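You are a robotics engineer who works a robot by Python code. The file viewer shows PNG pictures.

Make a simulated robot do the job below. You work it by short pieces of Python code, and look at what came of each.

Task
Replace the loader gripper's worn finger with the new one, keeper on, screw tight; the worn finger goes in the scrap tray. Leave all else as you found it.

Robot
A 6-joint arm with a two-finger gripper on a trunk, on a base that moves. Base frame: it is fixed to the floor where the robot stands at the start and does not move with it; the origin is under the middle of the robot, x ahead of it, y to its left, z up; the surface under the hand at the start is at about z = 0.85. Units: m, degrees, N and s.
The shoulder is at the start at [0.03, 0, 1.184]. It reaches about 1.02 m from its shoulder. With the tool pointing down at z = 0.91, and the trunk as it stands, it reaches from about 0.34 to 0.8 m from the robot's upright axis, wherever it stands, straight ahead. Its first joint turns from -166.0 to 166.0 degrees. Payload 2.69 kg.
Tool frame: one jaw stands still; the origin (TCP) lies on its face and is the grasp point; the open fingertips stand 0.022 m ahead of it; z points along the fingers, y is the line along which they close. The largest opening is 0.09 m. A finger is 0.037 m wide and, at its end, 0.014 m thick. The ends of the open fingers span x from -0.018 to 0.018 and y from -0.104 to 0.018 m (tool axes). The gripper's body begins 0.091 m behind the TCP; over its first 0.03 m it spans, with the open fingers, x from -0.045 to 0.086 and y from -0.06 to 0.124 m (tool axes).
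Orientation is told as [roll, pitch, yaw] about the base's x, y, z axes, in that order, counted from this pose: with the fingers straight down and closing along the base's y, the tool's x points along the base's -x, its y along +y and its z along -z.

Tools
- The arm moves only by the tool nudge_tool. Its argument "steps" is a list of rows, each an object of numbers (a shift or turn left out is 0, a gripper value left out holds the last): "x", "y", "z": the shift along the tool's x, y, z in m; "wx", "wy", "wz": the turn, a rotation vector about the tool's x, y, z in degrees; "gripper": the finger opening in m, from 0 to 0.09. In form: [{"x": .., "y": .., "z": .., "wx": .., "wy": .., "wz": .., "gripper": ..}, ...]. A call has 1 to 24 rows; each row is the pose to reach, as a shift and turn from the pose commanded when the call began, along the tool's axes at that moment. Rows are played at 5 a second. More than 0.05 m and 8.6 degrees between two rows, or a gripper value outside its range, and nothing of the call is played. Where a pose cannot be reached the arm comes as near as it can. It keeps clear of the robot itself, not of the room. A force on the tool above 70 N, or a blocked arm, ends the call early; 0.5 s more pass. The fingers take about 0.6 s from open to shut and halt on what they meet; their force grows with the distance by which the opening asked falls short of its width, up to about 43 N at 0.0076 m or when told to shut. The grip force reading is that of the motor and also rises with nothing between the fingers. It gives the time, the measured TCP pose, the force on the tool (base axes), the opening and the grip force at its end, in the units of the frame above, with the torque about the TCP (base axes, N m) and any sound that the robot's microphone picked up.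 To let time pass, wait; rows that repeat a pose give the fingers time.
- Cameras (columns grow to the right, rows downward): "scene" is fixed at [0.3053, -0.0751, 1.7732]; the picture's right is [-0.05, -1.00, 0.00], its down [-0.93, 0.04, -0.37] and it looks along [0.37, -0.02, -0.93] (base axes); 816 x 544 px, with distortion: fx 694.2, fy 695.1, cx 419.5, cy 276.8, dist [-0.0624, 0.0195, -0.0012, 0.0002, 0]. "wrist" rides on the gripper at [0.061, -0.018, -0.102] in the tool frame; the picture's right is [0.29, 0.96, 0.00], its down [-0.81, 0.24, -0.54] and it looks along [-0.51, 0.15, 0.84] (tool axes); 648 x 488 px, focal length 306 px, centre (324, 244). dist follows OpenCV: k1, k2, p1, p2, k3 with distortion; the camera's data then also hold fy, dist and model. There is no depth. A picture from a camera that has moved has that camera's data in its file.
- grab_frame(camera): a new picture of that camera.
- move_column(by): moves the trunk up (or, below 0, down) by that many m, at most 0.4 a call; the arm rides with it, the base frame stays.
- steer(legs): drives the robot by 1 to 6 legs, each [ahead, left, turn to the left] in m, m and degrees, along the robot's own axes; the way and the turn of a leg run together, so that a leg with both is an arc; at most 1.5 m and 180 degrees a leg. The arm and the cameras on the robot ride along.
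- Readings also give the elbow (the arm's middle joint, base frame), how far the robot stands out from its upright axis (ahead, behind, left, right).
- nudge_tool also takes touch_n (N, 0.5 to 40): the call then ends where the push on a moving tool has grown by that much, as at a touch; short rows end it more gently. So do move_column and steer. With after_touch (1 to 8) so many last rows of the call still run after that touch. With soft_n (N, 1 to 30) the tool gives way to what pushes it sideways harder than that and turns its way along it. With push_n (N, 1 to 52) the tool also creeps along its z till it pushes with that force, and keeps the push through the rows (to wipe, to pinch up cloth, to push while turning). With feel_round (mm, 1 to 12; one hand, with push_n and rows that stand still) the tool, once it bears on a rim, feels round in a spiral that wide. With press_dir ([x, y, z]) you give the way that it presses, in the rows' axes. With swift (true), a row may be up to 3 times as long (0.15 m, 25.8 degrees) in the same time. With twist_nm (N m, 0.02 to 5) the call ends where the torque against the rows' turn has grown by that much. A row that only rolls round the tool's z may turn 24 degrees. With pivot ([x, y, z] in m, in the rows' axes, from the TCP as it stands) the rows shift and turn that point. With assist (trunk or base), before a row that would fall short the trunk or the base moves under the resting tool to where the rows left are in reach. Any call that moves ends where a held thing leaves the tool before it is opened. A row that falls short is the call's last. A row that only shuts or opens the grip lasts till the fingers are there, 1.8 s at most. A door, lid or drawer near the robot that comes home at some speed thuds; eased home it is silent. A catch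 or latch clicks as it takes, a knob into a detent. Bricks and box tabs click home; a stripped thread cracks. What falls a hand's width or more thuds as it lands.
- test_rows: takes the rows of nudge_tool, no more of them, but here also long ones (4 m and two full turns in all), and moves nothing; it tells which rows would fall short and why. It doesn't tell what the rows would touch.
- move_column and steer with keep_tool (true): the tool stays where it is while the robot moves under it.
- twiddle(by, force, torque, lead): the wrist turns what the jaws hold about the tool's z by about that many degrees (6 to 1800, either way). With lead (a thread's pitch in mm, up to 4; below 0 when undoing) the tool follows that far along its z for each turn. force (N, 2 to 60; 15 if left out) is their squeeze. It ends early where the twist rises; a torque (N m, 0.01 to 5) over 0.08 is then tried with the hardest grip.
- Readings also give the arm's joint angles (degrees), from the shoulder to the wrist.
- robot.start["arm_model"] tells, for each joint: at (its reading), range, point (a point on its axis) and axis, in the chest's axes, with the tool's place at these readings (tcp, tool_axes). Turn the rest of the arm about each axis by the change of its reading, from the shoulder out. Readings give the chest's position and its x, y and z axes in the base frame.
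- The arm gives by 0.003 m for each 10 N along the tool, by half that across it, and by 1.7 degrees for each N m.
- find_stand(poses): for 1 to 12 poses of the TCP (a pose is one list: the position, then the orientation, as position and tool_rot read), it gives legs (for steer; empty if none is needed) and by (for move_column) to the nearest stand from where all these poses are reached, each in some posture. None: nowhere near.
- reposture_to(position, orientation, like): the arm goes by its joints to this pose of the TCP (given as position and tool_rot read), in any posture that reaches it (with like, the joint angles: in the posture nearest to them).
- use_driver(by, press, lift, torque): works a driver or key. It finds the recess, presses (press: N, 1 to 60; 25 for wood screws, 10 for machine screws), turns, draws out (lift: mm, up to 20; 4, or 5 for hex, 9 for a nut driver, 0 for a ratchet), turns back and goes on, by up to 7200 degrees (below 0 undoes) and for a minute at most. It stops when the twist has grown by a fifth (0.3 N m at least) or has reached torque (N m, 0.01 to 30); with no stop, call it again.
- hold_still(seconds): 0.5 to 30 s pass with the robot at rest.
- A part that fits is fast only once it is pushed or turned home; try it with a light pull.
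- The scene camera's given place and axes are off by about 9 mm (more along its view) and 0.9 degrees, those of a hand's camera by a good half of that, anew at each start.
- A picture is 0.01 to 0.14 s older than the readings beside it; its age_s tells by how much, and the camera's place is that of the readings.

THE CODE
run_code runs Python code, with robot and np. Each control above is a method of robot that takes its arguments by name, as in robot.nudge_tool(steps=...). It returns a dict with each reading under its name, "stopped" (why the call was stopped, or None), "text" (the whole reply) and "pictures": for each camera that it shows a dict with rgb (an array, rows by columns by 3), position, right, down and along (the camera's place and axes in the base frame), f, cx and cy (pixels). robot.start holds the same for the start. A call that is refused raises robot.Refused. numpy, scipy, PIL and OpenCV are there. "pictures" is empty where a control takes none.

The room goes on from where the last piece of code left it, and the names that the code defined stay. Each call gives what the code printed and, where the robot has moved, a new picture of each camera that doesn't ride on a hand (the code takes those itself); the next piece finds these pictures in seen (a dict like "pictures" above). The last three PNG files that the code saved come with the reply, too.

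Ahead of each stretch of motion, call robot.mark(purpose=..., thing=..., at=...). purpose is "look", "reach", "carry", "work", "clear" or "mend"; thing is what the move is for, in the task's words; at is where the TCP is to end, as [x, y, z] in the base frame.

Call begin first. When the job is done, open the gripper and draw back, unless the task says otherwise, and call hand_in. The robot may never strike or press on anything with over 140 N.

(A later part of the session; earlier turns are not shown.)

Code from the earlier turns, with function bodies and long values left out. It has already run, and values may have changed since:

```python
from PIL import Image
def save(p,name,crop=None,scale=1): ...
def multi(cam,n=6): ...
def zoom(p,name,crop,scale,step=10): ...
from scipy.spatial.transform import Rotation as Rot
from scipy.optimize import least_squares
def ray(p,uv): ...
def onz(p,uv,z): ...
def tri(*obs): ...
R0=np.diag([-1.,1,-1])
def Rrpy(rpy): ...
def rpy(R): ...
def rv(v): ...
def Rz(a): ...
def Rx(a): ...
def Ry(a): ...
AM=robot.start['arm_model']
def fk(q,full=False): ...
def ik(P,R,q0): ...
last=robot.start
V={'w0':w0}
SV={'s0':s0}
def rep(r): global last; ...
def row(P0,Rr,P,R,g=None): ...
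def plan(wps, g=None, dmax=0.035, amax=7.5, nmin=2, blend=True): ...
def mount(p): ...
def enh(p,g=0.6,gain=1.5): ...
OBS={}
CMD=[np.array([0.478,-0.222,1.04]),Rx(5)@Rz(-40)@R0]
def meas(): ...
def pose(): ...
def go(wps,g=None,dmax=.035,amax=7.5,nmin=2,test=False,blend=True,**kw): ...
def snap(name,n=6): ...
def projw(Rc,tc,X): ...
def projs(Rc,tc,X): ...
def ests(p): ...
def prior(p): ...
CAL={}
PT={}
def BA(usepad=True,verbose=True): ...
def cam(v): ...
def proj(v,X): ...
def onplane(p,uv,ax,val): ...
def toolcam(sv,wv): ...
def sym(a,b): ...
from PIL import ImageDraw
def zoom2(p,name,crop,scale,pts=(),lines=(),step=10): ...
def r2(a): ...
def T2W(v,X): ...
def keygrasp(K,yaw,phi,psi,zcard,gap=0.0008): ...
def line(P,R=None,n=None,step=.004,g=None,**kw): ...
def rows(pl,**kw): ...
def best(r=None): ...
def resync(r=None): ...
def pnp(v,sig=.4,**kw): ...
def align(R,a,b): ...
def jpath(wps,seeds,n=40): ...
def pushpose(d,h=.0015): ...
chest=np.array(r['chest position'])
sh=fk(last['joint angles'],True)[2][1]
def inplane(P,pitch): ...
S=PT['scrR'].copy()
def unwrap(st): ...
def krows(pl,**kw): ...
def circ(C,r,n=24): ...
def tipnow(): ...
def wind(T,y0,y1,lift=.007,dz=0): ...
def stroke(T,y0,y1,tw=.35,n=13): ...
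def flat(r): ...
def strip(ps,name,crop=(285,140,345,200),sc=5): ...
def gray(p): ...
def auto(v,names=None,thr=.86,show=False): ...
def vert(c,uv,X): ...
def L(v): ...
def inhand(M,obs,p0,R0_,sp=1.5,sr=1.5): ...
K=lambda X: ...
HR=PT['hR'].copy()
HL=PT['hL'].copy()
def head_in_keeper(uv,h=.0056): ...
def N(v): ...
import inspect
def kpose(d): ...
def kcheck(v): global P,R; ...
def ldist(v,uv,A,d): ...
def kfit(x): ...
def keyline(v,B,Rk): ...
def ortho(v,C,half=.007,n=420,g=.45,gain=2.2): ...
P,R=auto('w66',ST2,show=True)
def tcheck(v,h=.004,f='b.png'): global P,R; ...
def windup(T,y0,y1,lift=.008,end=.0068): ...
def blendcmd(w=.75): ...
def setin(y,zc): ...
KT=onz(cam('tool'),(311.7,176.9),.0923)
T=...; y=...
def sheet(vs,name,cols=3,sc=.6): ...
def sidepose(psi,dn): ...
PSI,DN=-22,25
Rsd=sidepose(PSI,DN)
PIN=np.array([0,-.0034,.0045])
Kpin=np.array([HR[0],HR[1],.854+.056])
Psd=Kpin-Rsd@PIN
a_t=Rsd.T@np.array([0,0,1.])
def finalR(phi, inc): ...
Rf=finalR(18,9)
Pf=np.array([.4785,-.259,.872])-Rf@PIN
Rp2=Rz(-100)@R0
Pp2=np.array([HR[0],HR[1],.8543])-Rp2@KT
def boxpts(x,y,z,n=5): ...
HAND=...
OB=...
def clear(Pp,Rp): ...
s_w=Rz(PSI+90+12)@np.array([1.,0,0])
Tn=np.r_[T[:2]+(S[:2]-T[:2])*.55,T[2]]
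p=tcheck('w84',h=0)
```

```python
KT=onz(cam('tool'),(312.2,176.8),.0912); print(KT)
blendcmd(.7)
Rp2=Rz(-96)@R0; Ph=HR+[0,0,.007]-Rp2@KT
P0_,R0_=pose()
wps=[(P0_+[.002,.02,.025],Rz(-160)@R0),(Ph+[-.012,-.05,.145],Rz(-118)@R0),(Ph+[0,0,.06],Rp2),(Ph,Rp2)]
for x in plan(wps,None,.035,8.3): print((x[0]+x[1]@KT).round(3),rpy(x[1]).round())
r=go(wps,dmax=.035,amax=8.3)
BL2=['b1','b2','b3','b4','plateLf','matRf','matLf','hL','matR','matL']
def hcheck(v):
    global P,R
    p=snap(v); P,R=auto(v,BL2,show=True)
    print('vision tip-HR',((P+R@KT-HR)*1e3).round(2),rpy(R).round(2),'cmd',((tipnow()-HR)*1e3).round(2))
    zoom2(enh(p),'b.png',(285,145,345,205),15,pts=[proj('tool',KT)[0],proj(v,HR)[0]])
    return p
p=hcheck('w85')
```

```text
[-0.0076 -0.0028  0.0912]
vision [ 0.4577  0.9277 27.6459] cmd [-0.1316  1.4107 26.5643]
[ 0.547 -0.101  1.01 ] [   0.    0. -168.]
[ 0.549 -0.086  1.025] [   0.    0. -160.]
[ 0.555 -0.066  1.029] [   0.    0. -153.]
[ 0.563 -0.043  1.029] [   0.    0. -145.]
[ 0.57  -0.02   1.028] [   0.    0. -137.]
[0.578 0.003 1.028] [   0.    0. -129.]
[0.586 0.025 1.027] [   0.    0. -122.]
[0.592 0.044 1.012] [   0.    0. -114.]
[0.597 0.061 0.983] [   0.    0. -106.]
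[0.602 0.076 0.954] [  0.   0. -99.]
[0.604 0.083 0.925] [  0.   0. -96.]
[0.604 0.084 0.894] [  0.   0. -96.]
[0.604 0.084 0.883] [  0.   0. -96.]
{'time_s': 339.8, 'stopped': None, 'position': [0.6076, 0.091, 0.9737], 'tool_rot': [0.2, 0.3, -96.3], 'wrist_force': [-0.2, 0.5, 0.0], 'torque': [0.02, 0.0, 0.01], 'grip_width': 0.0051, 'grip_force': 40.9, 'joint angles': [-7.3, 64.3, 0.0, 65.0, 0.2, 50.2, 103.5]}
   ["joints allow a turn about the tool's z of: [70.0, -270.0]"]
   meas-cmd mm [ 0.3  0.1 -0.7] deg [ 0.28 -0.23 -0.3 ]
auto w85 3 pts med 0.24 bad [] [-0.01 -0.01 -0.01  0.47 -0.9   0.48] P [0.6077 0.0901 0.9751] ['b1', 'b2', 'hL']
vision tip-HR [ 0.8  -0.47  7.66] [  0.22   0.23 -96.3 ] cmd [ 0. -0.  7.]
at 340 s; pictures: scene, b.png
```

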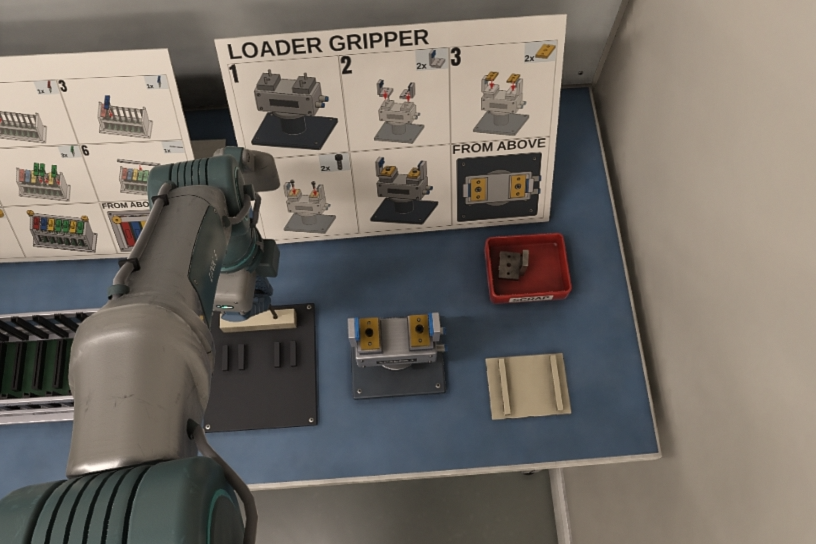

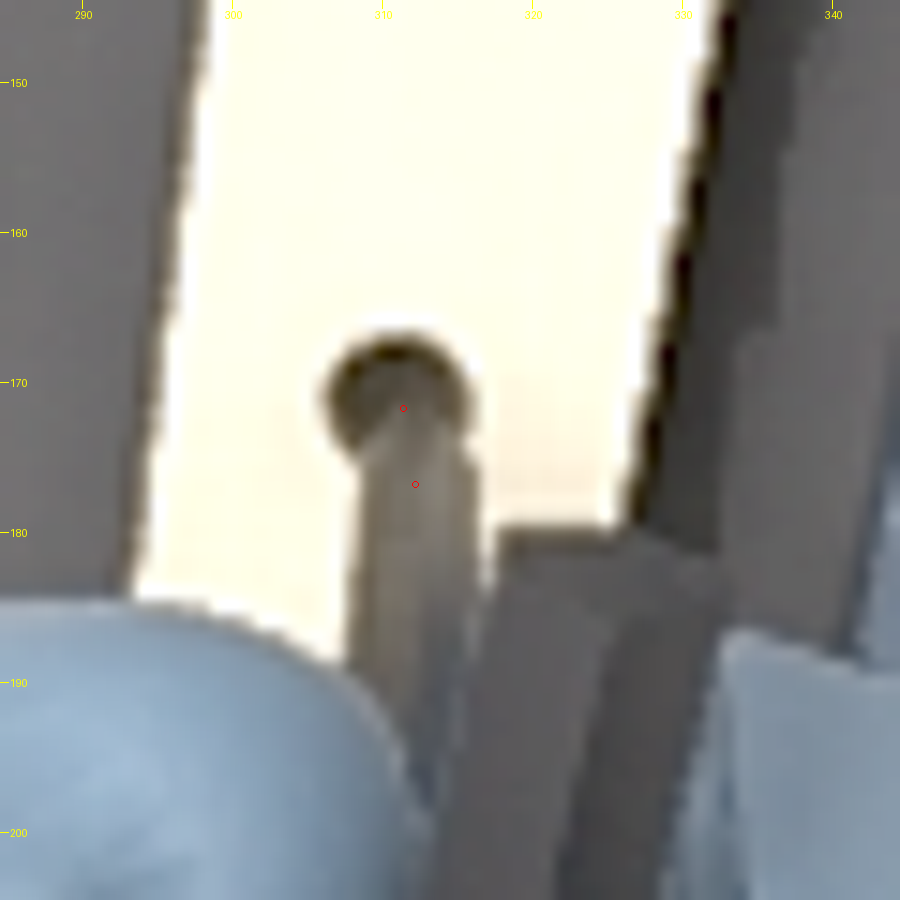

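```python
HRo=onz(cam('w85'),(311.0,171.4),HR[2]); print((HRo-HR)*1e3)
blendcmd(.7)
r=krows([(HRo+[0,0,.004],-96),(HRo+[0,0,.002],-96),(HRo+[0,0,.002],-96)])
p=hcheck('w86')
```

```text
[-0.293   0.1903  0.    ]
vision [ 58.3066 190.1499 -92.5735] cmd [ 57.5085 190.6176 -93.2339]
{'time_s': 340.5, 'stopped': None, 'position': [0.606, 0.0904, 0.9683], 'tool_rot': [0.1, 0.2, -96.3], 'wrist_force': [-0.9, 0.1, -0.6], 'torque': [-0.02, -0.02, 0.02], 'grip_width': 0.0051, 'grip_force': 41.2, 'joint angles': [-7.4, 65.0, 0.0, 64.7, 0.1, 50.0, 103.6]}
   ["joints allow a turn about the tool's z of: [70.0, -270.0]"]
   tip-S mm [ 57.5 191.2 -99. ] rpy [  0.1   0.1 -96.3]
auto w86 3 pts med 0.25 bad [] [ 0.   -0.01 -0.    0.56 -0.14  0.59] P [0.6077 0.0911 0.9693] ['b1', 'b2', 'hL']
vision tip-HR [0.54 0.45 1.85] [  0.08   0.15 -96.28] cmd [-0.29  0.19  2.  ]
at 340 s; pictures: scene, b.png
```

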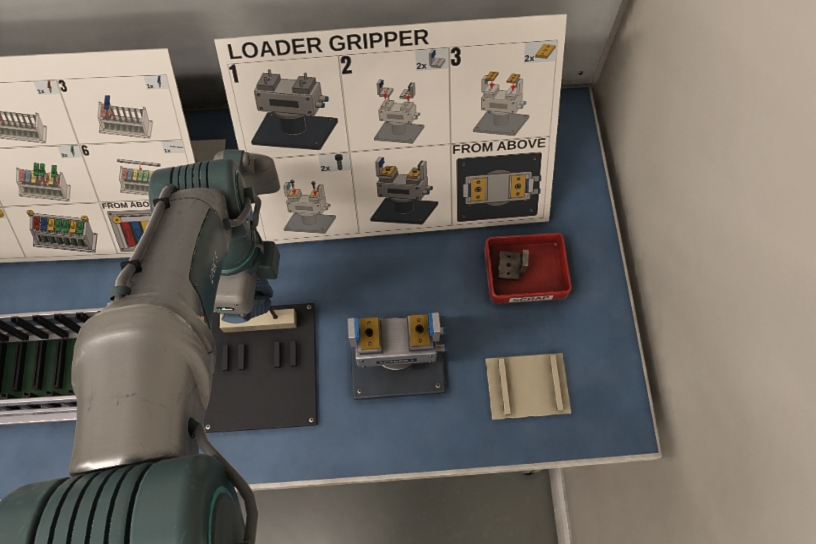

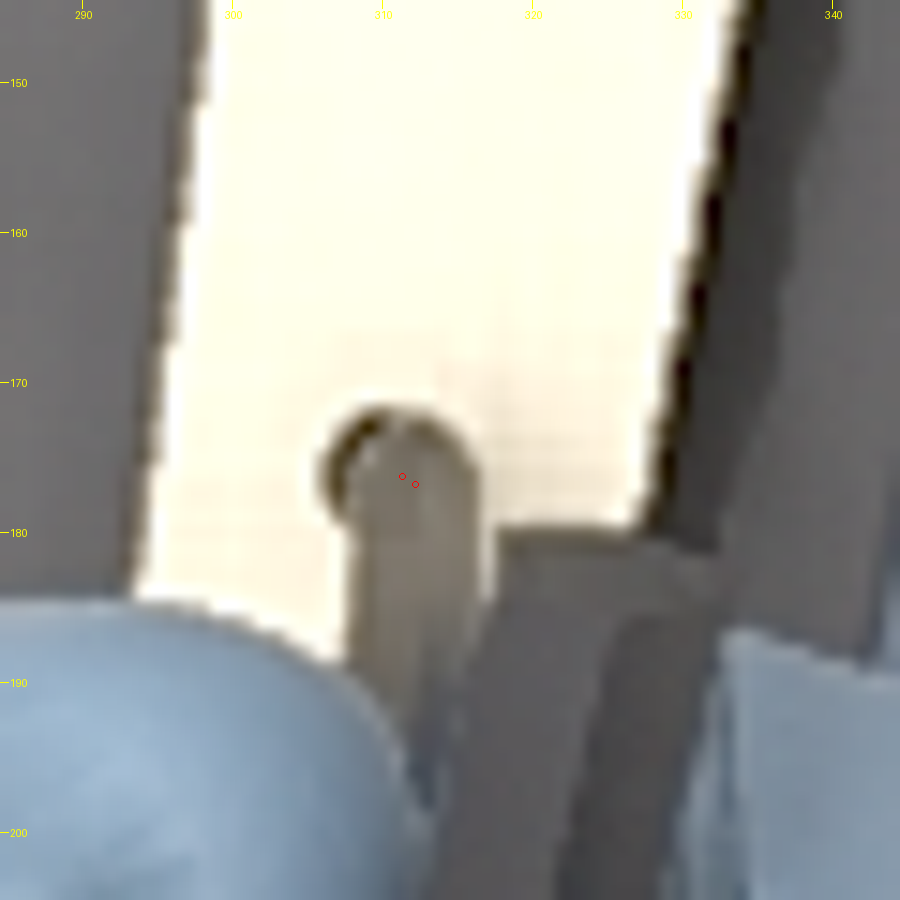

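```python
HRo=onz(cam('w86'),(310.75,176.3),HR[2]); print((HRo-HR)*1e3)
blendcmd(.8)
r=krows([(HRo+[0,0,z/1e3],-96) for z in (1.6,.6,-1,-3,-7,-12,-17,-20,-21.5)],touch_n=5)
print(flat(r)); p=hcheck('w87')
```

```text
[-0.3545 -0.068   0.    ]
vision [ 58.0529 191.066  -98.3875] cmd [ 57.2155 190.808  -98.2339]
{'time_s': 342.6, 'stopped': None, 'position': [0.606, 0.0902, 0.9455], 'tool_rot': [0.0, 0.0, -95.8], 'wrist_force': [0.2, -0.3, 0.0], 'torque': [-0.08, 0.04, 0.02], 'grip_width': 0.0051, 'grip_force': 41.1, 'joint angles': [-7.4, 67.2, 0.0, 64.1, 0.0, 48.5, 103.2]}
   ["joints allow a turn about the tool's z of: [70.0, -270.0]"]
   tip-S mm [  56.4  190.5 -122.2] rpy [  0.1  -0.  -95.7]
[-0.2789 -0.7329]
auto w87 4 pts med 0.27 bad [] [ 0.06 -0.01 -0.02  0.44  0.55  0.3 ] P [0.6065 0.0914 0.9458] ['b1', 'b2', 'plateLf', 'hL']
vision tip-HR [ -0.65   0.49 -21.63] [  0.06   0.03 -95.74] cmd [ -0.35  -0.07 -21.5 ]
at 343 s; pictures: scene, b.png
```

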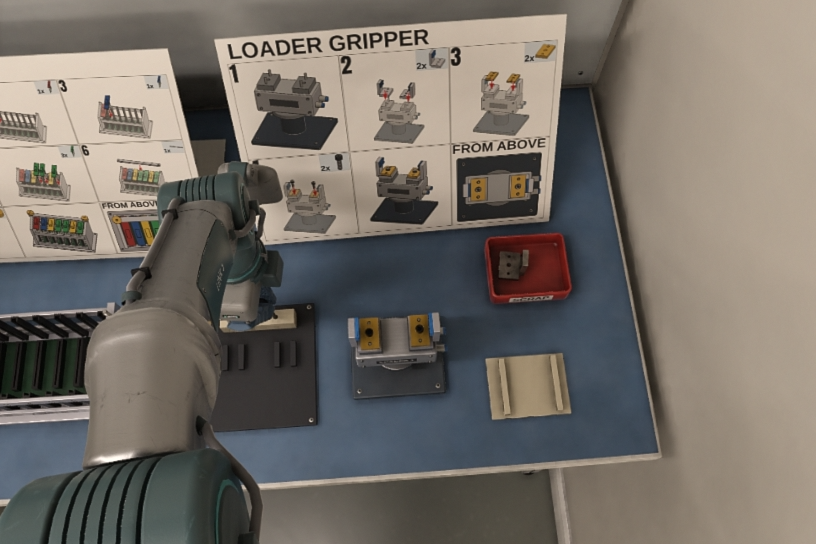

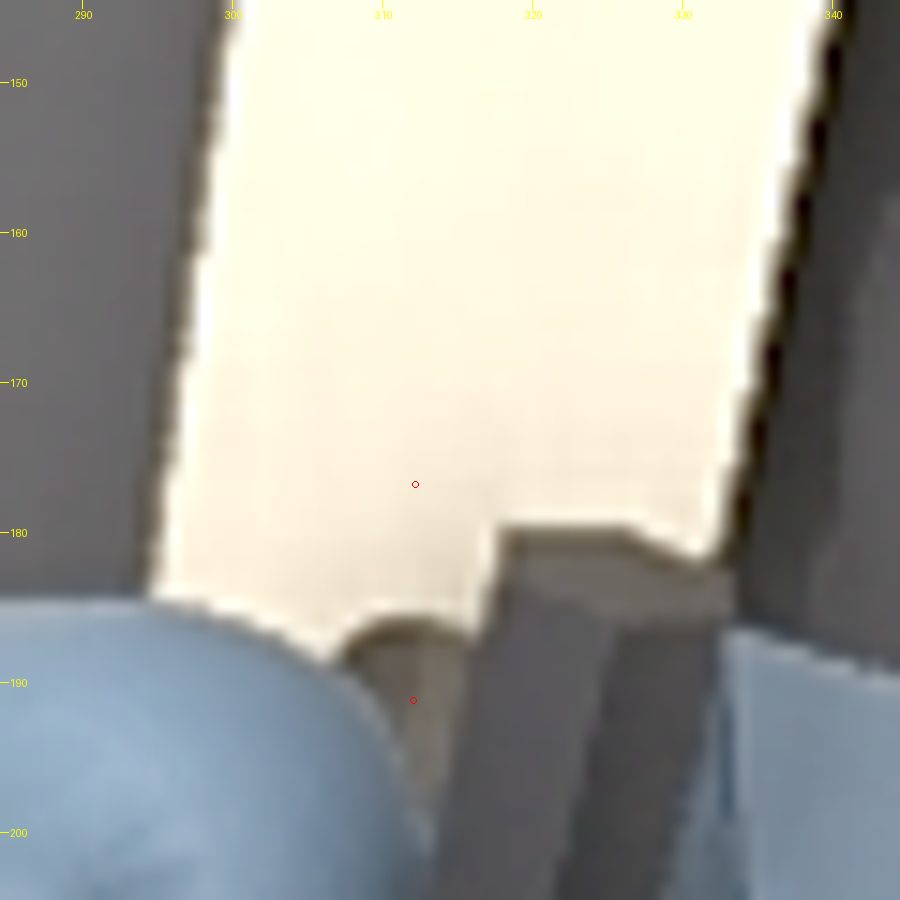

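```python
CMD[:]=[P.copy(),R.copy()]
Py=P+R[:,1]*.005
robot.mark(purpose='clear',thing='hex key',at=(Py+[0,0,.04]).tolist())
r=rows([(P,R,.014),(P+R[:,1]*.003,R,.02),(Py+[0,0,.006],R,.022),(Py+[0,0,.02],R,.022),(Py+[0,0,.04],R,.022)])
p=snap('w88'); P,R=auto('w88',BL2,show=True)
zoom2(enh(p),'b.png',(260,100,380,240),7,pts=[proj('w88',HR)[0]])
Ppre=Psd-Rsd[:,2]*.045+Rsd[:,1]*.006
w=Rot.from_matrix(R.T@Rsd).as_rotvec(); Rm=lambda t:R@Rot.from_rotvec(w*t).as_matrix()
wps=[(P+[-.045,.008,.008],Rm(.4)),(Ppre-Rsd[:,2]*.03+[0,0,.012],Rm(.85)),(Ppre,Rsd)]
q=np.array(last['joint angles'])
KEYP=np.array([[HR[0],HR[1],z] for z in np.linspace(.876,.947,8)]+[[HR[0],HR[1]+d,.947] for d in (.01,.02,.033)])
FING=boxpts((-.02,.02),(-.04,.018),(-.03,.024))
for x in plan(wps,None,.035,8.3):
    q,c=ik(x[0],x[1],q); cl=clear(x[0],x[1]); cl.pop('sign')
    X=x[0]+np.vstack([FING,HAND])@x[1].T
    print(x[0].round(3),q.round(),min(cl.items(),key=lambda t:t[1]),'key',np.linalg.norm(X[:,None]-KEYP[None],axis=2).min().round(3))
go(wps,dmax=.035,amax=8.3,test=True)
```

```text
{'time_s': 344.5, 'stopped': None, 'position': [0.6109, 0.0889, 0.986], 'tool_rot': [-0.1, -0.1, -95.8], 'wrist_force': [0.7, -0.1, 0.5], 'torque': [-0.03, 0.03, 0.04], 'grip_width': 0.022, 'grip_force': 0.1, 'joint angles': [-7.2, 64.0, 0.0, 63.7, -0.1, 52.2, 103.0]}
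   ["joints allow a turn about the tool's z of: [70.0, -270.0]"]
   meas-target mm [-0.  -1.2  0.4] deg [-0.1   0.16 -0.01]
auto w88 5 pts med 0.17 bad [] [ 0.   -0.02  0.07  0.7  -0.06  1.13] P [0.6122 0.0897 0.9874] ['b1', 'b2', 'b3', 'b4', 'hL']
[0.609 0.091 0.986] [ -7.  63.   0.  66.   1.  49. 105.] ('loader', 0.088) key 0.016
[0.602 0.092 0.988] [ -7.  60.   0.  73.   3.  41. 108.] ('loader', 0.086) key 0.017
[0.594 0.094 0.99 ] [ -7.  57.   0.  81.   6.  32. 112.] ('loader', 0.082) key 0.019
[0.586 0.095 0.991] [ -7.  54.   0.  88.  10.  22. 115.] ('loader', 0.077) key 0.023
[0.579 0.096 0.993] [ -7.  52.   0.  94.  16.  14. 115.] ('loader', 0.076) key 0.026
[0.571 0.097 0.994] [ -7.  50.   0.  99.  36.   5. 102.] ('loader', 0.076) key 0.031
[0.565 0.098 0.992] [ -8.  50.   0. 104. -12.  -5. 158.] ('loader', 0.076) key 0.034
[0.559 0.099 0.986] [ -9.  50.   0. 108.   6. -14. 147.] ('loader', 0.067) key 0.033
[0.554 0.099 0.98 ] [-11.  51.   0. 110.  12. -23. 149.] ('loader', 0.064) key 0.033
[0.549 0.1   0.974] [-12.  53.   0. 112.  17. -31. 152.] ('loader', 0.069) key 0.034
[0.544 0.101 0.968] [-14.  55.   0. 114.  23. -39. 157.] ('loader', 0.075) key 0.035
[0.539 0.101 0.962] [-16.  57.   0. 114.  28. -46. 161.] ('rack', 0.076) key 0.037
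[0.536 0.101 0.955] [-19.  60.   0. 113.  33. -52. 166.] ('rack', 0.066) key 0.035
[0.544 0.098 0.945] [-20.  63.   0. 110.  39. -56. 170.] ('rack', 0.061) key 0.024
[0.555 0.093 0.935] [-21.  67.   0. 106.  44. -59. 173.] ('table', 0.059) key 0.01
[0.559 0.092 0.931] [-21.  68.   0. 104.  46. -60. 174.] ('rack', 0.054) key 0.008
16 would fall short: row 7, 8, 9, 10, 11, 12, 13, 14, 15, 16 (row 7: the arm can't take that pose from this posture; short by 0.004 m and 5.0 degrees; another posture of the arm reaches the last pose; with assist the robot looks for a place from which the rows are in reach)
at 345 s; pictures: scene, b.png
```

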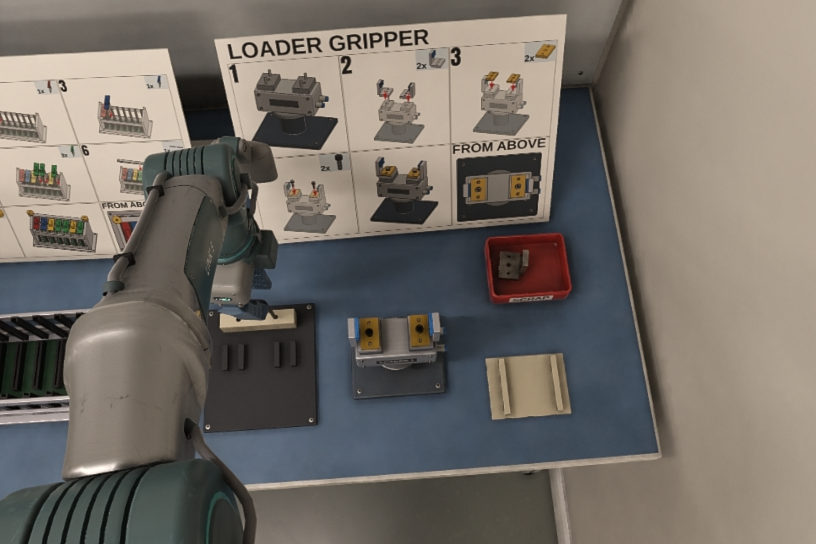

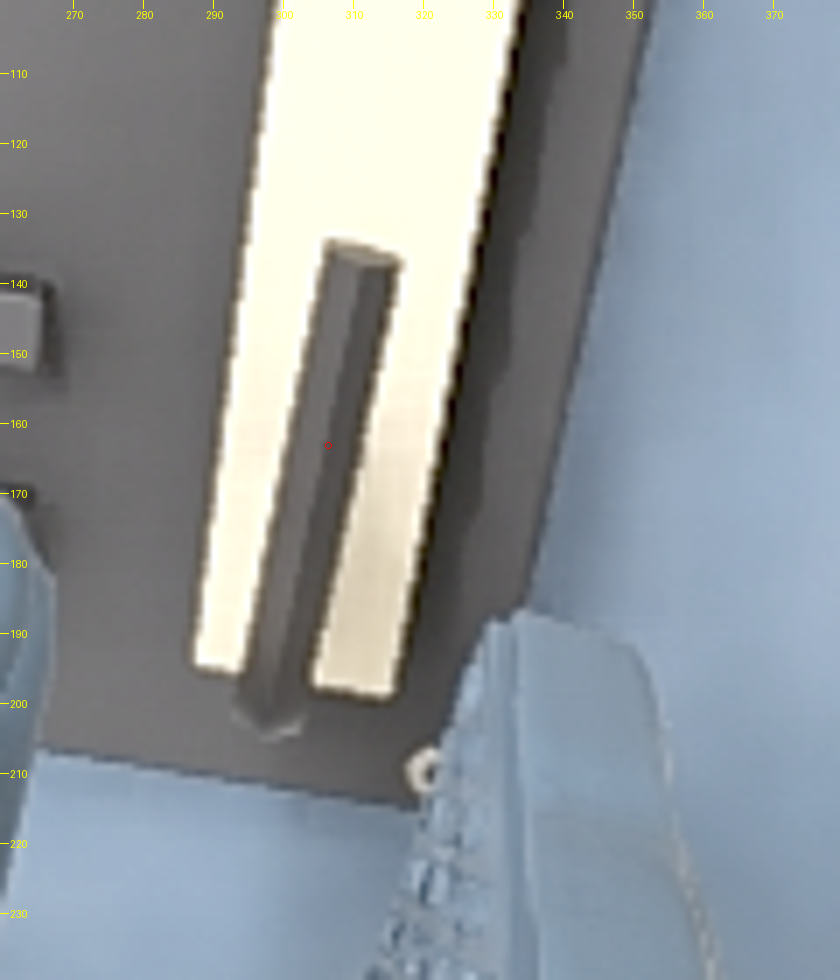

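```python
from scipy.interpolate import PchipInterpolator, CubicSpline
def wristpath(Ps,Ws,ts,q0,dmax=.03,amax=8.,jmax=16):
    cp=CubicSpline(ts,np.array(Ps),bc_type='natural'); cw=PchipInterpolator(ts,np.array(Ws,float)); q=np.array(q0,float); D=[]
    for t in np.linspace(ts[0],ts[-1],161):
        q[4:]=cw(t)
        def f(x): qq=q.copy(); qq[[0,1,3]]=x; return (fk(qq)[0]-cp(t))*100
        q[[0,1,3]]=least_squares(f,q[[0,1,3]]).x; D.append((*fk(q),q.copy()))
    s=np.r_[0,np.cumsum([max(np.linalg.norm(b[0]-a[0])/dmax,np.degrees(Rot.from_matrix(a[1].T@b[1]).magnitude())/amax,np.abs(b[2]-a[2]).max()/jmax) for a,b in zip(D[:-1],D[1:])])]
    n=int(np.ceil(s[-1]+1)); st=np.ones(n); st[0]=st[-1]=.5; u=np.cumsum(st)/st.sum()*s[-1]
    Q=np.array([d[2] for d in D]); out=[]
    for x in u:
        qq=np.array([np.interp(x,s,Q[:,i]) for i in range(7)]); out.append((*fk(qq),qq))
    return out
CMD[:]=[P.copy(),R.copy()]
q0,_=ik(P,R,last['joint angles']); q1,_=ik(Ppre,Rsd,[-21,68,0,104,-134,60,-6]); print(q0,q1)
Ps=[P,P+[-.04,.004,.003],Ppre-Rsd[:,2]*.018+[0,0,.012],Ppre]
Ws=[q0[4:],[-45,42,78],[-113,52,12],q1[4:]]
pl=wristpath(Ps,Ws,[0,.35,.8,1],q0)
for x in pl:
    cl=clear(x[0],x[1]); cl.pop('sign'); X=x[0]+np.vstack([FING,HAND])@x[1].T
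    print(x[0].round(3),x[2].round(),min(cl.items(),key=lambda t:t[1]),'key',np.linalg.norm(X[:,None]-KEYP[None],axis=2).min().round(3))
print(len(pl),robot.test_rows(steps=[row(P,R,x[0],x[1]) for x in pl])['text'])
```

```text
[ -7.3852  64.8058   0.      62.1931  -0.0852  53.0384 103.1108] [ -21.195    68.0569    0.      104.3458 -134.0181   59.6428   -6.    ]
[0.61  0.09  0.988] [ -8.  64.   0.  64.  -3.  52. 102.] ('loader', 0.086) key 0.018
[0.605 0.09  0.989] [-10.  63.   0.  67.  -8.  50. 100.] ('loader', 0.082) key 0.018
[0.6   0.091 0.99 ] [-11.  62.   0.  69. -13.  48.  98.] ('loader', 0.077) key 0.017
[0.596 0.091 0.991] [-12.  61.   0.  71. -18.  46.  95.] ('loader', 0.072) key 0.019
[0.592 0.091 0.992] [-13.  60.   0.  74. -22.  45.  93.] ('loader', 0.068) key 0.017
[0.588 0.092 0.992] [-14.  59.   0.  76. -27.  44.  90.] ('loader', 0.066) key 0.019
[0.584 0.092 0.992] [-15.  59.   0.  78. -31.  43.  87.] ('loader', 0.066) key 0.02
[0.58  0.093 0.992] [-16.  58.   0.  79. -36.  43.  84.] ('loader', 0.067) key 0.022
[0.576 0.093 0.991] [-17.  58.   0.  81. -40.  42.  81.] ('loader', 0.069) key 0.023
[0.573 0.094 0.991] [-18.  58.   0.  82. -44.  42.  79.] ('rack', 0.068) key 0.023
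[0.569 0.094 0.989] [-19.  58.   0.  84. -48.  42.  76.] ('rack', 0.056) key 0.023
[0.566 0.095 0.988] [-19.  58.   0.  85. -52.  42.  72.] ('rack', 0.045) key 0.023
[0.564 0.095 0.986] [-20.  58.   0.  86. -56.  42.  69.] ('rack', 0.034) key 0.022
[0.561 0.096 0.985] [-21.  58.   0.  87. -60.  43.  66.] ('rack', 0.024) key 0.022
[0.559 0.096 0.983] [-21.  59.   0.  89. -64.  43.  62.] ('rack', 0.019) key 0.023
[0.556 0.096 0.981] [-22.  59.   0.  90. -68.  44.  58.] ('rack', 0.017) key 0.025
[0.554 0.097 0.979] [-23.  59.   0.  91. -71.  44.  55.] ('rack', 0.01) key 0.028
[0.552 0.097 0.977] [-23.  59.   0.  92. -75.  45.  51.] ('rack', 0.001) key 0.029
[0.55  0.098 0.975] [-24.  60.   0.  93. -79.  45.  47.] ('rack', 0.001) key 0.029
[0.549 0.098 0.973] [-24.  60.   0.  94. -82.  46.  43.] ('rack', 0.014) key 0.028
[0.547 0.098 0.971] [-24.  60.   0.  95. -86.  46.  40.] ('rack', 0.031) key 0.028
[0.546 0.098 0.968] [-25.  61.   0.  96. -89.  47.  36.] ('rack', 0.044) key 0.026
[0.545 0.099 0.966] [-25.  61.   0.  97. -93.  48.  32.] ('rack', 0.054) key 0.024
[0.544 0.099 0.963] [-25.  61.   0.  98. -97.  48.  28.] ('table', 0.061) key 0.021
[0.543 0.099 0.96 ] [ -25.   62.    0.  100. -101.   49.   24.] ('table', 0.059) key 0.017
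[0.543 0.099 0.957] [ -25.   62.    0.  101. -105.   50.   20.] ('table', 0.06) key 0.015
[0.543 0.098 0.954] [ -25.   63.    0.  102. -109.   51.   16.] ('rack', 0.061) key 0.017
[0.543 0.098 0.951] [ -25.   63.    0.  103. -113.   52.   12.] ('rack', 0.052) key 0.017
[0.545 0.097 0.947] [ -24.   64.    0.  103. -117.   53.    8.] ('rack', 0.044) key 0.015
[0.548 0.096 0.943] [ -23.   65.    0.  104. -122.   55.    4.] ('rack', 0.039) key 0.012
[0.551 0.095 0.938] [ -23.   66.    0.  104. -127.   56.    0.] ('rack', 0.039) key 0.008
[0.556 0.093 0.934] [ -22.   67.    0.  104. -131.   58.   -4.] ('rack', 0.048) key 0.006
[0.559 0.092 0.931] [ -21.   68.    0.  104. -134.   60.   -6.] ('rack', 0.054) key 0.008
Traceback (most recent call last):
  File "code128", line 22, in <module>
    print(len(pl),robot.test_rows(steps=[row(P,R,x[0],x[1]) for x in pl])['text'])
                  ~~~~~~~~~~~~~~~^^^^^^^^^^^^^^^^^^^^^^^^^^^^^^^^^^^^^^^^
Refused: the rows must be a list of 1 to 24 entries
at 345 s; pictures: none, as the robot has not moved
```

```python
Ps=[P,P+[-.045,.002,.006],Ppre-Rsd[:,2]*.02+[0,-.004,.014],Ppre]
Ws=[q0[4:],[-28,42,28],[-108,44,-3],q1[4:]]
pl=wristpath(Ps,Ws,[0,.38,.8,1],q0,amax=13,jmax=14)
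for x in pl:
    cl=clear(x[0],x[1]); cl.pop('sign'); X=x[0]+np.vstack([FING,HAND])@x[1].T
    print(x[0].round(3),x[2].round(),min(cl.items(),key=lambda t:t[1]),'key',np.linalg.norm(X[:,None]-KEYP[None],axis=2).min().round(3))
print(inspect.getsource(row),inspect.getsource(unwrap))
st=unwrap([row(P,R,x[0],x[1]) for x in pl])
print(len(pl),robot.test_rows(steps=st)['text'])
```

```text
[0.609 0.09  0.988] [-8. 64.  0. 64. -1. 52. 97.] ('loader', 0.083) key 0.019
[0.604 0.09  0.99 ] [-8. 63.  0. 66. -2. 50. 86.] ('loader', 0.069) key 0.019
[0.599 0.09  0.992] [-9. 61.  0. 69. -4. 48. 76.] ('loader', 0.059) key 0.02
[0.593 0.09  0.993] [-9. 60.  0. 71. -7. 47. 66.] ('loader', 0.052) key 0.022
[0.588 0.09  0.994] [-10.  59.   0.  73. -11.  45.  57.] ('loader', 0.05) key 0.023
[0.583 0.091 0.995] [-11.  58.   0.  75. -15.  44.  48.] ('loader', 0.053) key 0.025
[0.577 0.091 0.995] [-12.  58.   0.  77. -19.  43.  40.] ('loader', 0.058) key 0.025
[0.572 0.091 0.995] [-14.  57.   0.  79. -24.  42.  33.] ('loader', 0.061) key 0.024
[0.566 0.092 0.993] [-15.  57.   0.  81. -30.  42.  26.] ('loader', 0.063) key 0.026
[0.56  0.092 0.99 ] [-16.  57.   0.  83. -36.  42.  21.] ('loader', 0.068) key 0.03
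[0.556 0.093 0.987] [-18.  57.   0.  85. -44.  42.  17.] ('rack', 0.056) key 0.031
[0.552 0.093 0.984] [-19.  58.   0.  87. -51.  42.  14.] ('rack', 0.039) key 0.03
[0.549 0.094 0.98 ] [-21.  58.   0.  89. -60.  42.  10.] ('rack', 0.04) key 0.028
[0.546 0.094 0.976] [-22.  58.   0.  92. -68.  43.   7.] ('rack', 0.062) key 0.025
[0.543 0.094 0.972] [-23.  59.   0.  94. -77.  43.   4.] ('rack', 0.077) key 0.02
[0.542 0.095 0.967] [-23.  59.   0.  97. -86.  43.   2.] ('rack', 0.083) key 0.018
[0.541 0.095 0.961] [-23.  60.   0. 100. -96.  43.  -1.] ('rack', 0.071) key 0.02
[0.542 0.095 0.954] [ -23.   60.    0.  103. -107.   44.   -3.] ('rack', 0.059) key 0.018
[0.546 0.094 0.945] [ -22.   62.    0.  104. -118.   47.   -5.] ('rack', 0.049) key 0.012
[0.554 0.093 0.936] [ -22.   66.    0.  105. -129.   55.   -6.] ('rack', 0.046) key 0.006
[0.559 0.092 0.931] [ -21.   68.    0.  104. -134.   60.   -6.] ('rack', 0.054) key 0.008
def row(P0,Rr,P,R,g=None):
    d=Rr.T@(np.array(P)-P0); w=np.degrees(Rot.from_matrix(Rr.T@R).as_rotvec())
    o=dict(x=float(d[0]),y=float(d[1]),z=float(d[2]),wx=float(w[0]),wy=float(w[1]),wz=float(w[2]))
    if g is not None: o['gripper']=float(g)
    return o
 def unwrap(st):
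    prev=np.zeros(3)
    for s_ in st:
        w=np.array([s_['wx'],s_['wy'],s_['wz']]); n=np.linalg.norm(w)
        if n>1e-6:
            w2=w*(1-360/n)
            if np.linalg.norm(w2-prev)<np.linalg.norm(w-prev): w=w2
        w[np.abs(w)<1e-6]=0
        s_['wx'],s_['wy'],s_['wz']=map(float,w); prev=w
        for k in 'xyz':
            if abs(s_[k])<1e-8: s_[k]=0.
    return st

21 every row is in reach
at 345 s; pictures: scene
```

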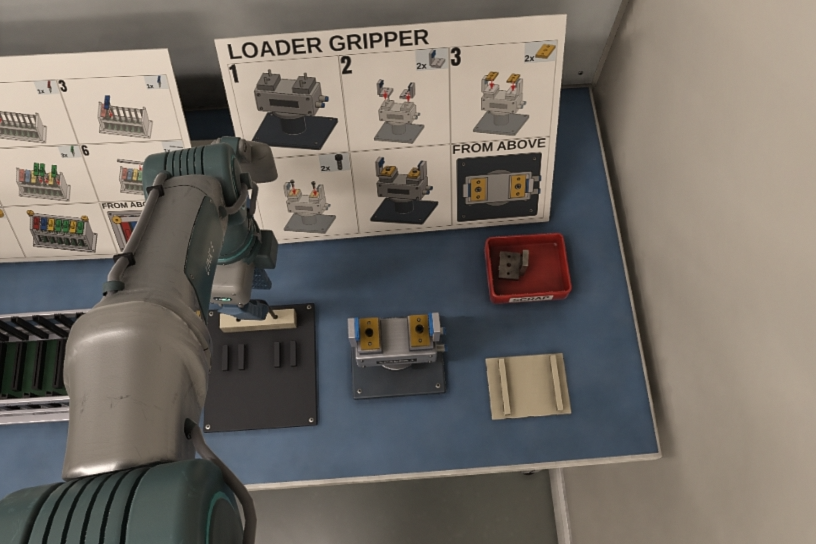

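```python
Ppre=Psd-Rsd[:,2]*.05-Rsd[:,0]*.005+Rsd[:,1]*.007
q1,_=ik(Ppre,Rsd,[-21,68,0,104,-134,60,-6])
Ps=[P,P+[-.05,0,.008],Ppre-Rsd[:,2]*.022+[0,-.006,.014],Ppre]
Ws=[q0[4:],[-28,42,28],[-108,44,-3],q1[4:]]
pl=wristpath(Ps,Ws,[0,.38,.8,1],q0,amax=12,jmax=13)
print(len(pl),min(min(v for k,v in clear(x[0],x[1]).items() if k!='sign') for x in pl),min(np.linalg.norm((x[0]+np.vstack([FING,HAND])@x[1].T)[:,None]-KEYP[None],axis=2).min() for x in pl))
robot.mark(purpose='reach',thing='hex key',at=Psd.tolist())
r=rep(robot.nudge_tool(steps=unwrap([row(P,R,x[0],x[1]) for x in pl]),swift=True))
CMD[:]=best() if r['stopped'] else [pl[-1][0],pl[-1][1]]
p=snap('w89'); P,R=auto('w89',BL2,show=True); print((P-Ppre)*1e3,np.degrees(Rot.from_matrix(R@Rsd.T).as_rotvec()))
zoom2(enh(p),'a.png',(0,0,648,488),2,lines=[proj('w89',[HR,[HR[0],HR[1],.947],[HR[0]+.0017,HR[1]+.0324,.947]])],pts=[proj('w89',PT[k])[0] for k in BL2[:8]],step=50)
```

```text
23 0.041 0.013212315479307773
{'time_s': 350.2, 'stopped': None, 'position': [0.5523, 0.0929, 0.9235], 'tool_rot': [0.5, 65.0, 158.3], 'wrist_force': [-0.1, -0.3, 0.2], 'torque': [-0.01, 0.02, 0.01], 'grip_width': 0.022, 'grip_force': 0.1, 'joint angles': [-21.7, 68.4, 0.0, 105.3, -133.7, 60.8, -5.1]}
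   ["joints allow a turn about the tool's z of: [170.0, -160.0]"]
auto w89 1 pts med 0.06 bad [] [-0.01  0.01 -0.02 -3.11 -0.73 -0.22] P [0.5497 0.0927 0.924 ] ['b3']
[-2.3843 -0.5785 -4.4887] [-0.2524  0.0882 -0.2821]
at 350 s; pictures: scene, a.png
```

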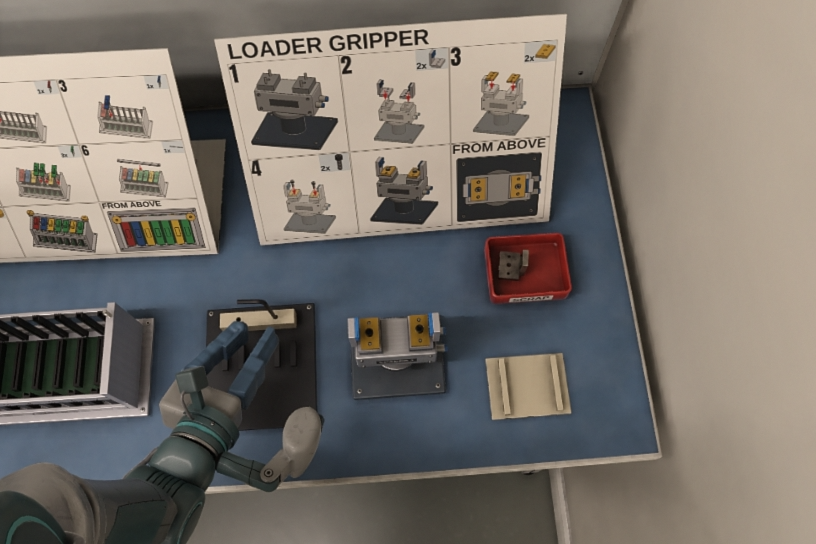

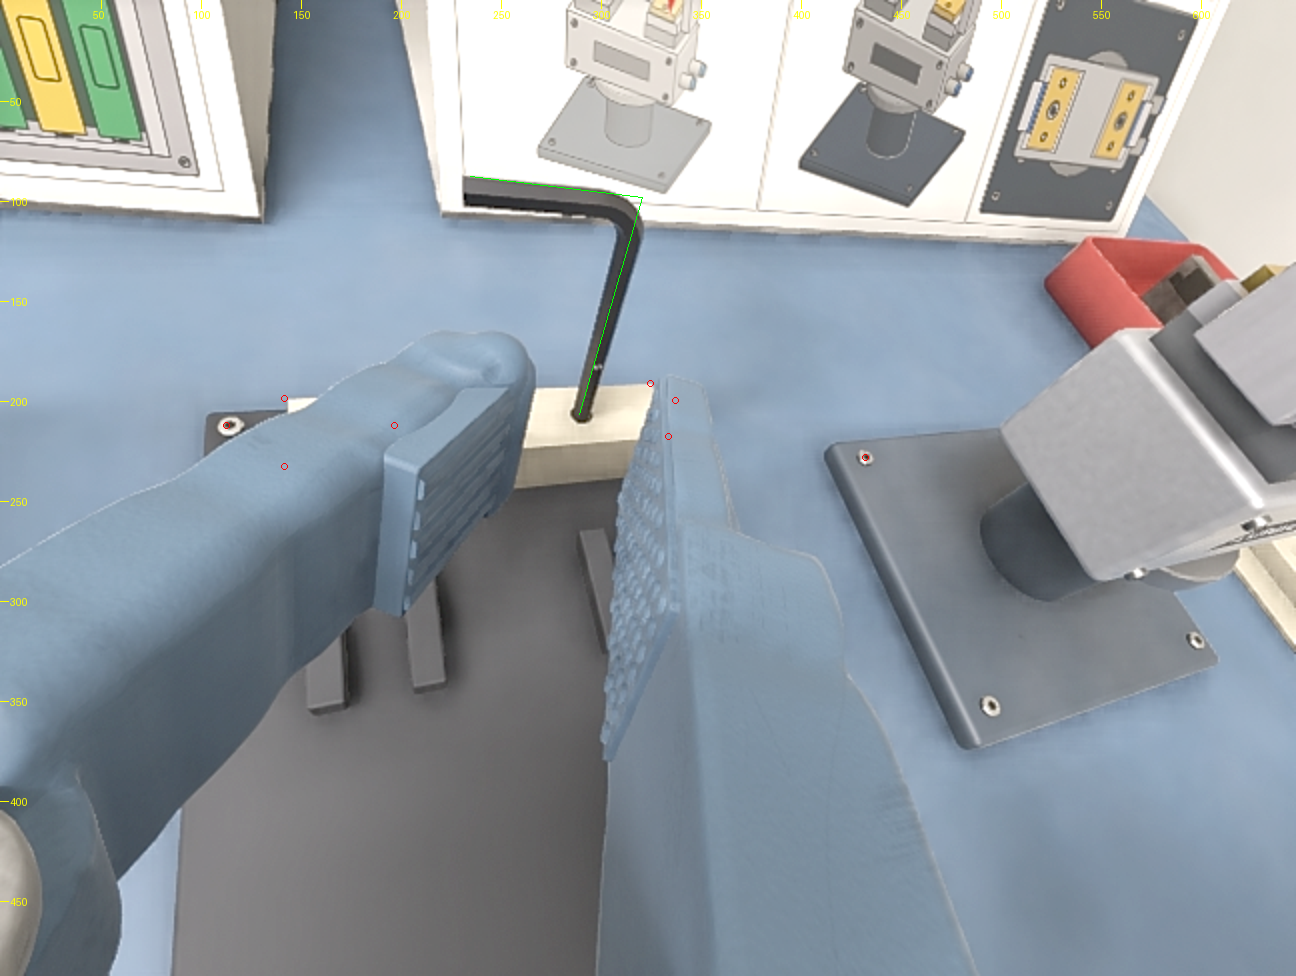

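```python
for k in ['hR','plateLf','matLf','plateL','plateR','b1','b2','b3','b4']: print(k,proj('w89',PT[k])[0].round(1))
zoom2(enh(p),'a.png',(215,75,345,225),7)
SV['s89']=multi('scene'); zoom2(enh(SV['s89']),'b.png',(205,285,305,365),11,lines=[proj('s89',[HR,[HR[0],HR[1],.947],[HR[0]+.0017,HR[1]+.0324,.947]]),proj('s89',P+np.array([[.0185,-.0006,-.03],[.016,-.0006,.0232],[-.016,-.0006,.0232]])@R.T)])
ims=[enh(p)['rgb'][v-12:v+12,u-12:u+12] for u,v in ((432,228),(114,212),(495,353),(598,320))]
Image.fromarray(np.hstack(ims)).resize((960,240),Image.BICUBIC).save('c.png')
```

```text
hR [289.2 206.6]
plateLf [432.1 228.3]
matLf [112.9 212. ]
plateL [494.7 352.9]
plateR [598.2 320.1]
b1 [141.7 232.6]
b2 [141.9 198.6]
b3 [324.7 191.2]
b4 [333.7 218. ]
at 350 s; pictures: a.png, b.png, c.png
```

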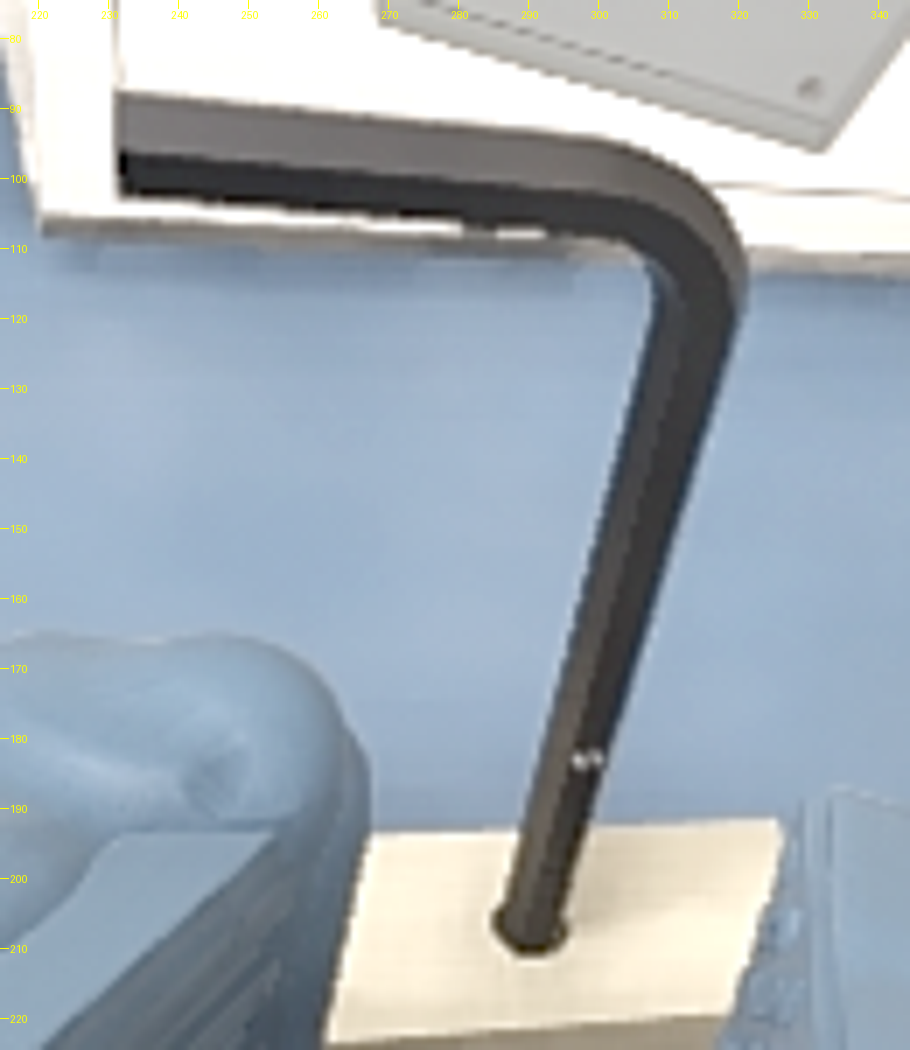

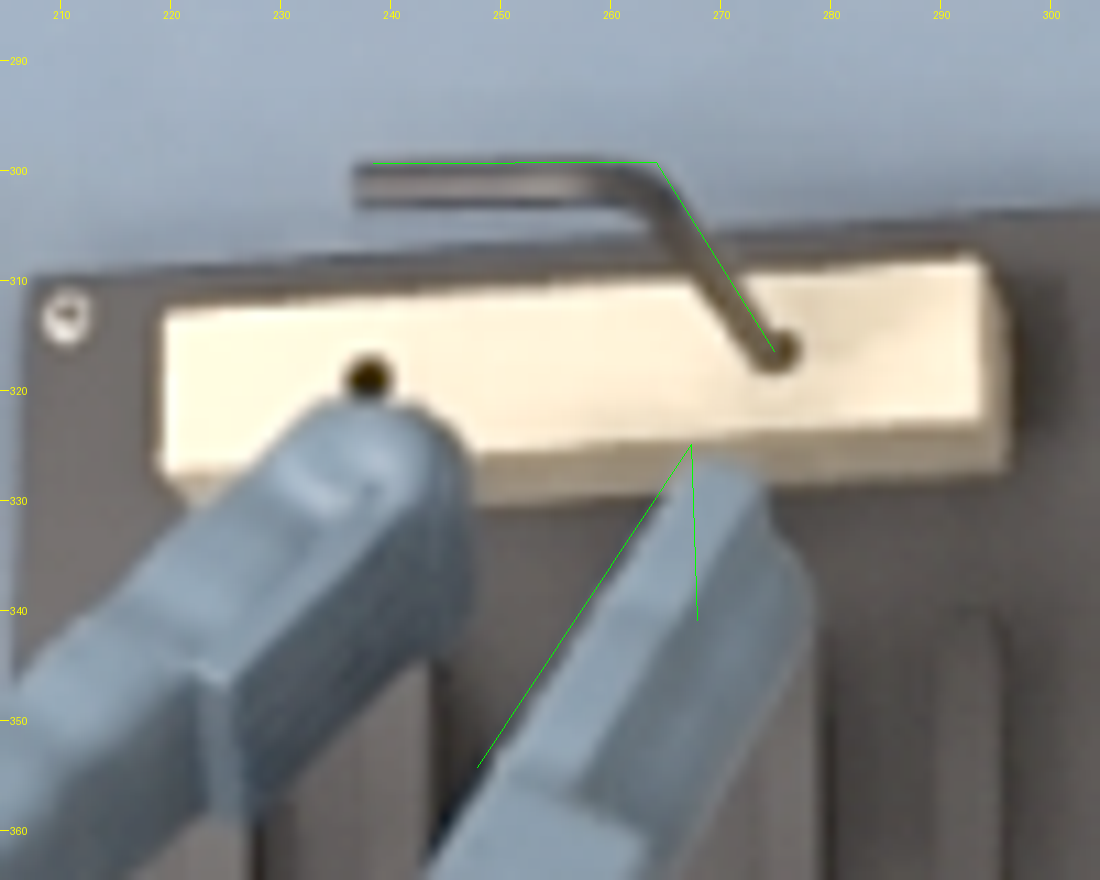

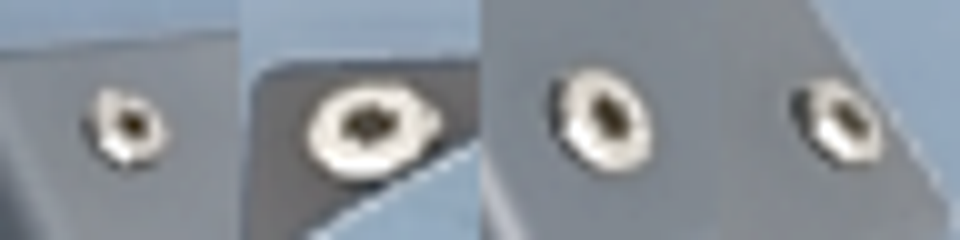

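```python
P,R=pnp('w89',hR=(290.2,206.8),plateLf=(432.5,228.1),matLf=(114.3,212.3),plateL=(495.2,352.4),plateR=(598,319.6),b3=(326,191.6))
KE={'w89':dict(S=[(235,87.5),(295,93.4),(235,102.6),(295,107.9)],Lg=[(307,122),(319.7,123),(287.3,200),(296.3,201)],E=(231.3,94.8)),
    'w88':dict(S=[(304.7,140),(315.8,141),(294.8,192),(305,193)],Lg=[],E=(311.2,135.6))}
B0=np.array([HR[0],HR[1],.947]); Rk0=Rz(-93)@R0
def kfit(x):
    B=B0+x[:3]/1e3; Rk=rv(x[3:6])@Rk0; res=[]
    for v,o in KE.items():
        res+=[(ldist(v,u,B,Rk[:,0])-.0028)*5e3 for u in o['S']]+[(ldist(v,u,B,Rk[:,2])-.00265)*5e3 for u in o['Lg']]
        res+=list((proj(v,B+Rk[:,0]*x[6]/1e3)[0]-o['E'])/1)
    res+=list((proj('s89',B+Rk[:,0]*x[6]/1e3)[0]-(236.6,301.4))/.5)
    res+=[(proj('s89',B+Rk[:,0]*.008)[0][1]-301.1)/.5]
    H=B+Rk[:,2]*(HL[2]-B[2])/Rk[2,2]; res+=list((H-HR)[:2]*1e3/.4)+[(x[6]-32.4)/.4]
    return np.array(res)
s=least_squares(kfit,[-2,2,0,-1,-1,0,32.4]); print(s.x.round(2),s.fun.round(1)); print('sd',np.sqrt(np.diag(np.linalg.inv(s.jac.T@s.jac))).round(2))
KB=B0+s.x[:3]/1e3; KR=rv(s.x[3:6])@Rk0; print(KB,rpy(KR))
Rg=align(Rsd,a_t,-KR[:,2]); Kpin=KB+KR[:,2]*.038; Pg=Kpin-Rg@PIN
print('Pg',Pg,'rot',np.degrees(Rot.from_matrix(Rg@Rsd.T).as_rotvec()),'pin in tool now',R.T@(Kpin-P)*1e3)
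print('short arm end in tool',Rg.T@(KB+KR[:,0]*.0324-Pg)*1e3)
```

```text
pnp w89 [-0.04  0.1  -0.12 -2.9   0.1   0.01] res px [ 0.2  0.   0.2  0.2 -0.   0.1  0.1  0.1  0.1  0.1 -0.4 -0.2] P [0.5499 0.0935 0.9242]
[-1.48  1.75 -0.63 -1.29 -1.21  1.01 32.88] [-1.2 -1.9 -2.3 -1.  -0.5 -0.1 -0.7 -0.7  0.1  0.3 -1.9 -2.4 -2.4 -1.7  0.   0.7  0.6 -0.2 -0.6  0.1  0.5  1.2]
sd [0.17 0.18 0.16 0.23 0.33 0.4  0.25]
[0.6023 0.0854 0.9464] [  1.27    -1.2332 -92.0085]
Pg [0.598  0.083  0.9102] rot [-1.2767 -1.2261 -0.    ] pin in tool now [  7.9695 -12.0136  54.3082]
short arm end in tool [ 29.7553 -33.845  -21.6052]
at 350 s; pictures: none, as the robot has not moved
```

```python
CMD[:]=[P.copy(),R.copy()]
Pa=Pg+Rg[:,1]*.003
r=rows([(P+(Pa-P)*t+Rg[:,1]*.002*np.sin(np.pi*t)-Rg[:,0]*.002*np.sin(np.pi*t),Rg) for t in (.15,.42,.7,.9,1,1)])
p=snap('w90'); CAL['T']['w90']=prior(p)
for k,u in dict(hR=(290.2,206.8),plateLf=(432.5,228.1),matLf=(114.3,212.3),plateL=(495.2,352.4),plateR=(598,319.6),b3=(326,191.6)).items(): OBS[('w89',k)]=u
P,R=auto('w90',BL2+['plateL','plateR'],show=True)
print('pin in tool now',R.T@(Kpin-P)*1e3,'axis',R.T@-KR[:,2])
zoom2(enh(p),'a.png',(140,60,400,360),3.5,lines=keyline('w90',KB,KR),pts=[proj('w90',Kpin)[0]],step=20)
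SV['s90']=multi('scene'); zoom2(enh(SV['s90']),'b.png',(215,275,315,355),11,lines=keyline('s90',KB,KR)+[proj('s90',P+np.array([[.0185,-.0006,-.03],[.016,-.0006,.0232],[-.016,-.0006,.0232]])@R.T)])
```

```text
{'time_s': 351.5, 'stopped': None, 'position': [0.5976, 0.0815, 0.9133], 'tool_rot': [0.6, 66.6, 158.8], 'wrist_force': [-0.7, -0.9, -0.6], 'torque': [0.0, -0.02, -0.01], 'grip_width': 0.022, 'grip_force': 0.2, 'joint angles': [-18.5, 72.2, 0.0, 96.7, -135.7, 58.5, -8.6]}
   ["joints allow a turn about the tool's z of: [180.0, -160.0]"]
   meas-target mm [2.5 1.1 3.3] deg [ 0.44 -0.13  0.18]
auto w90 2 pts med 0.18 bad [] [ 0.02  0.01 -0.01 -1.97 -0.49 -1.5 ] P [0.5974 0.0808 0.9121] ['plateLf', 'plateL']
pin in tool now [-1.8193 -5.5828  5.0148] axis [ 0.9058 -0.0083 -0.4235]
at 352 s; pictures: scene, a.png, b.png
```

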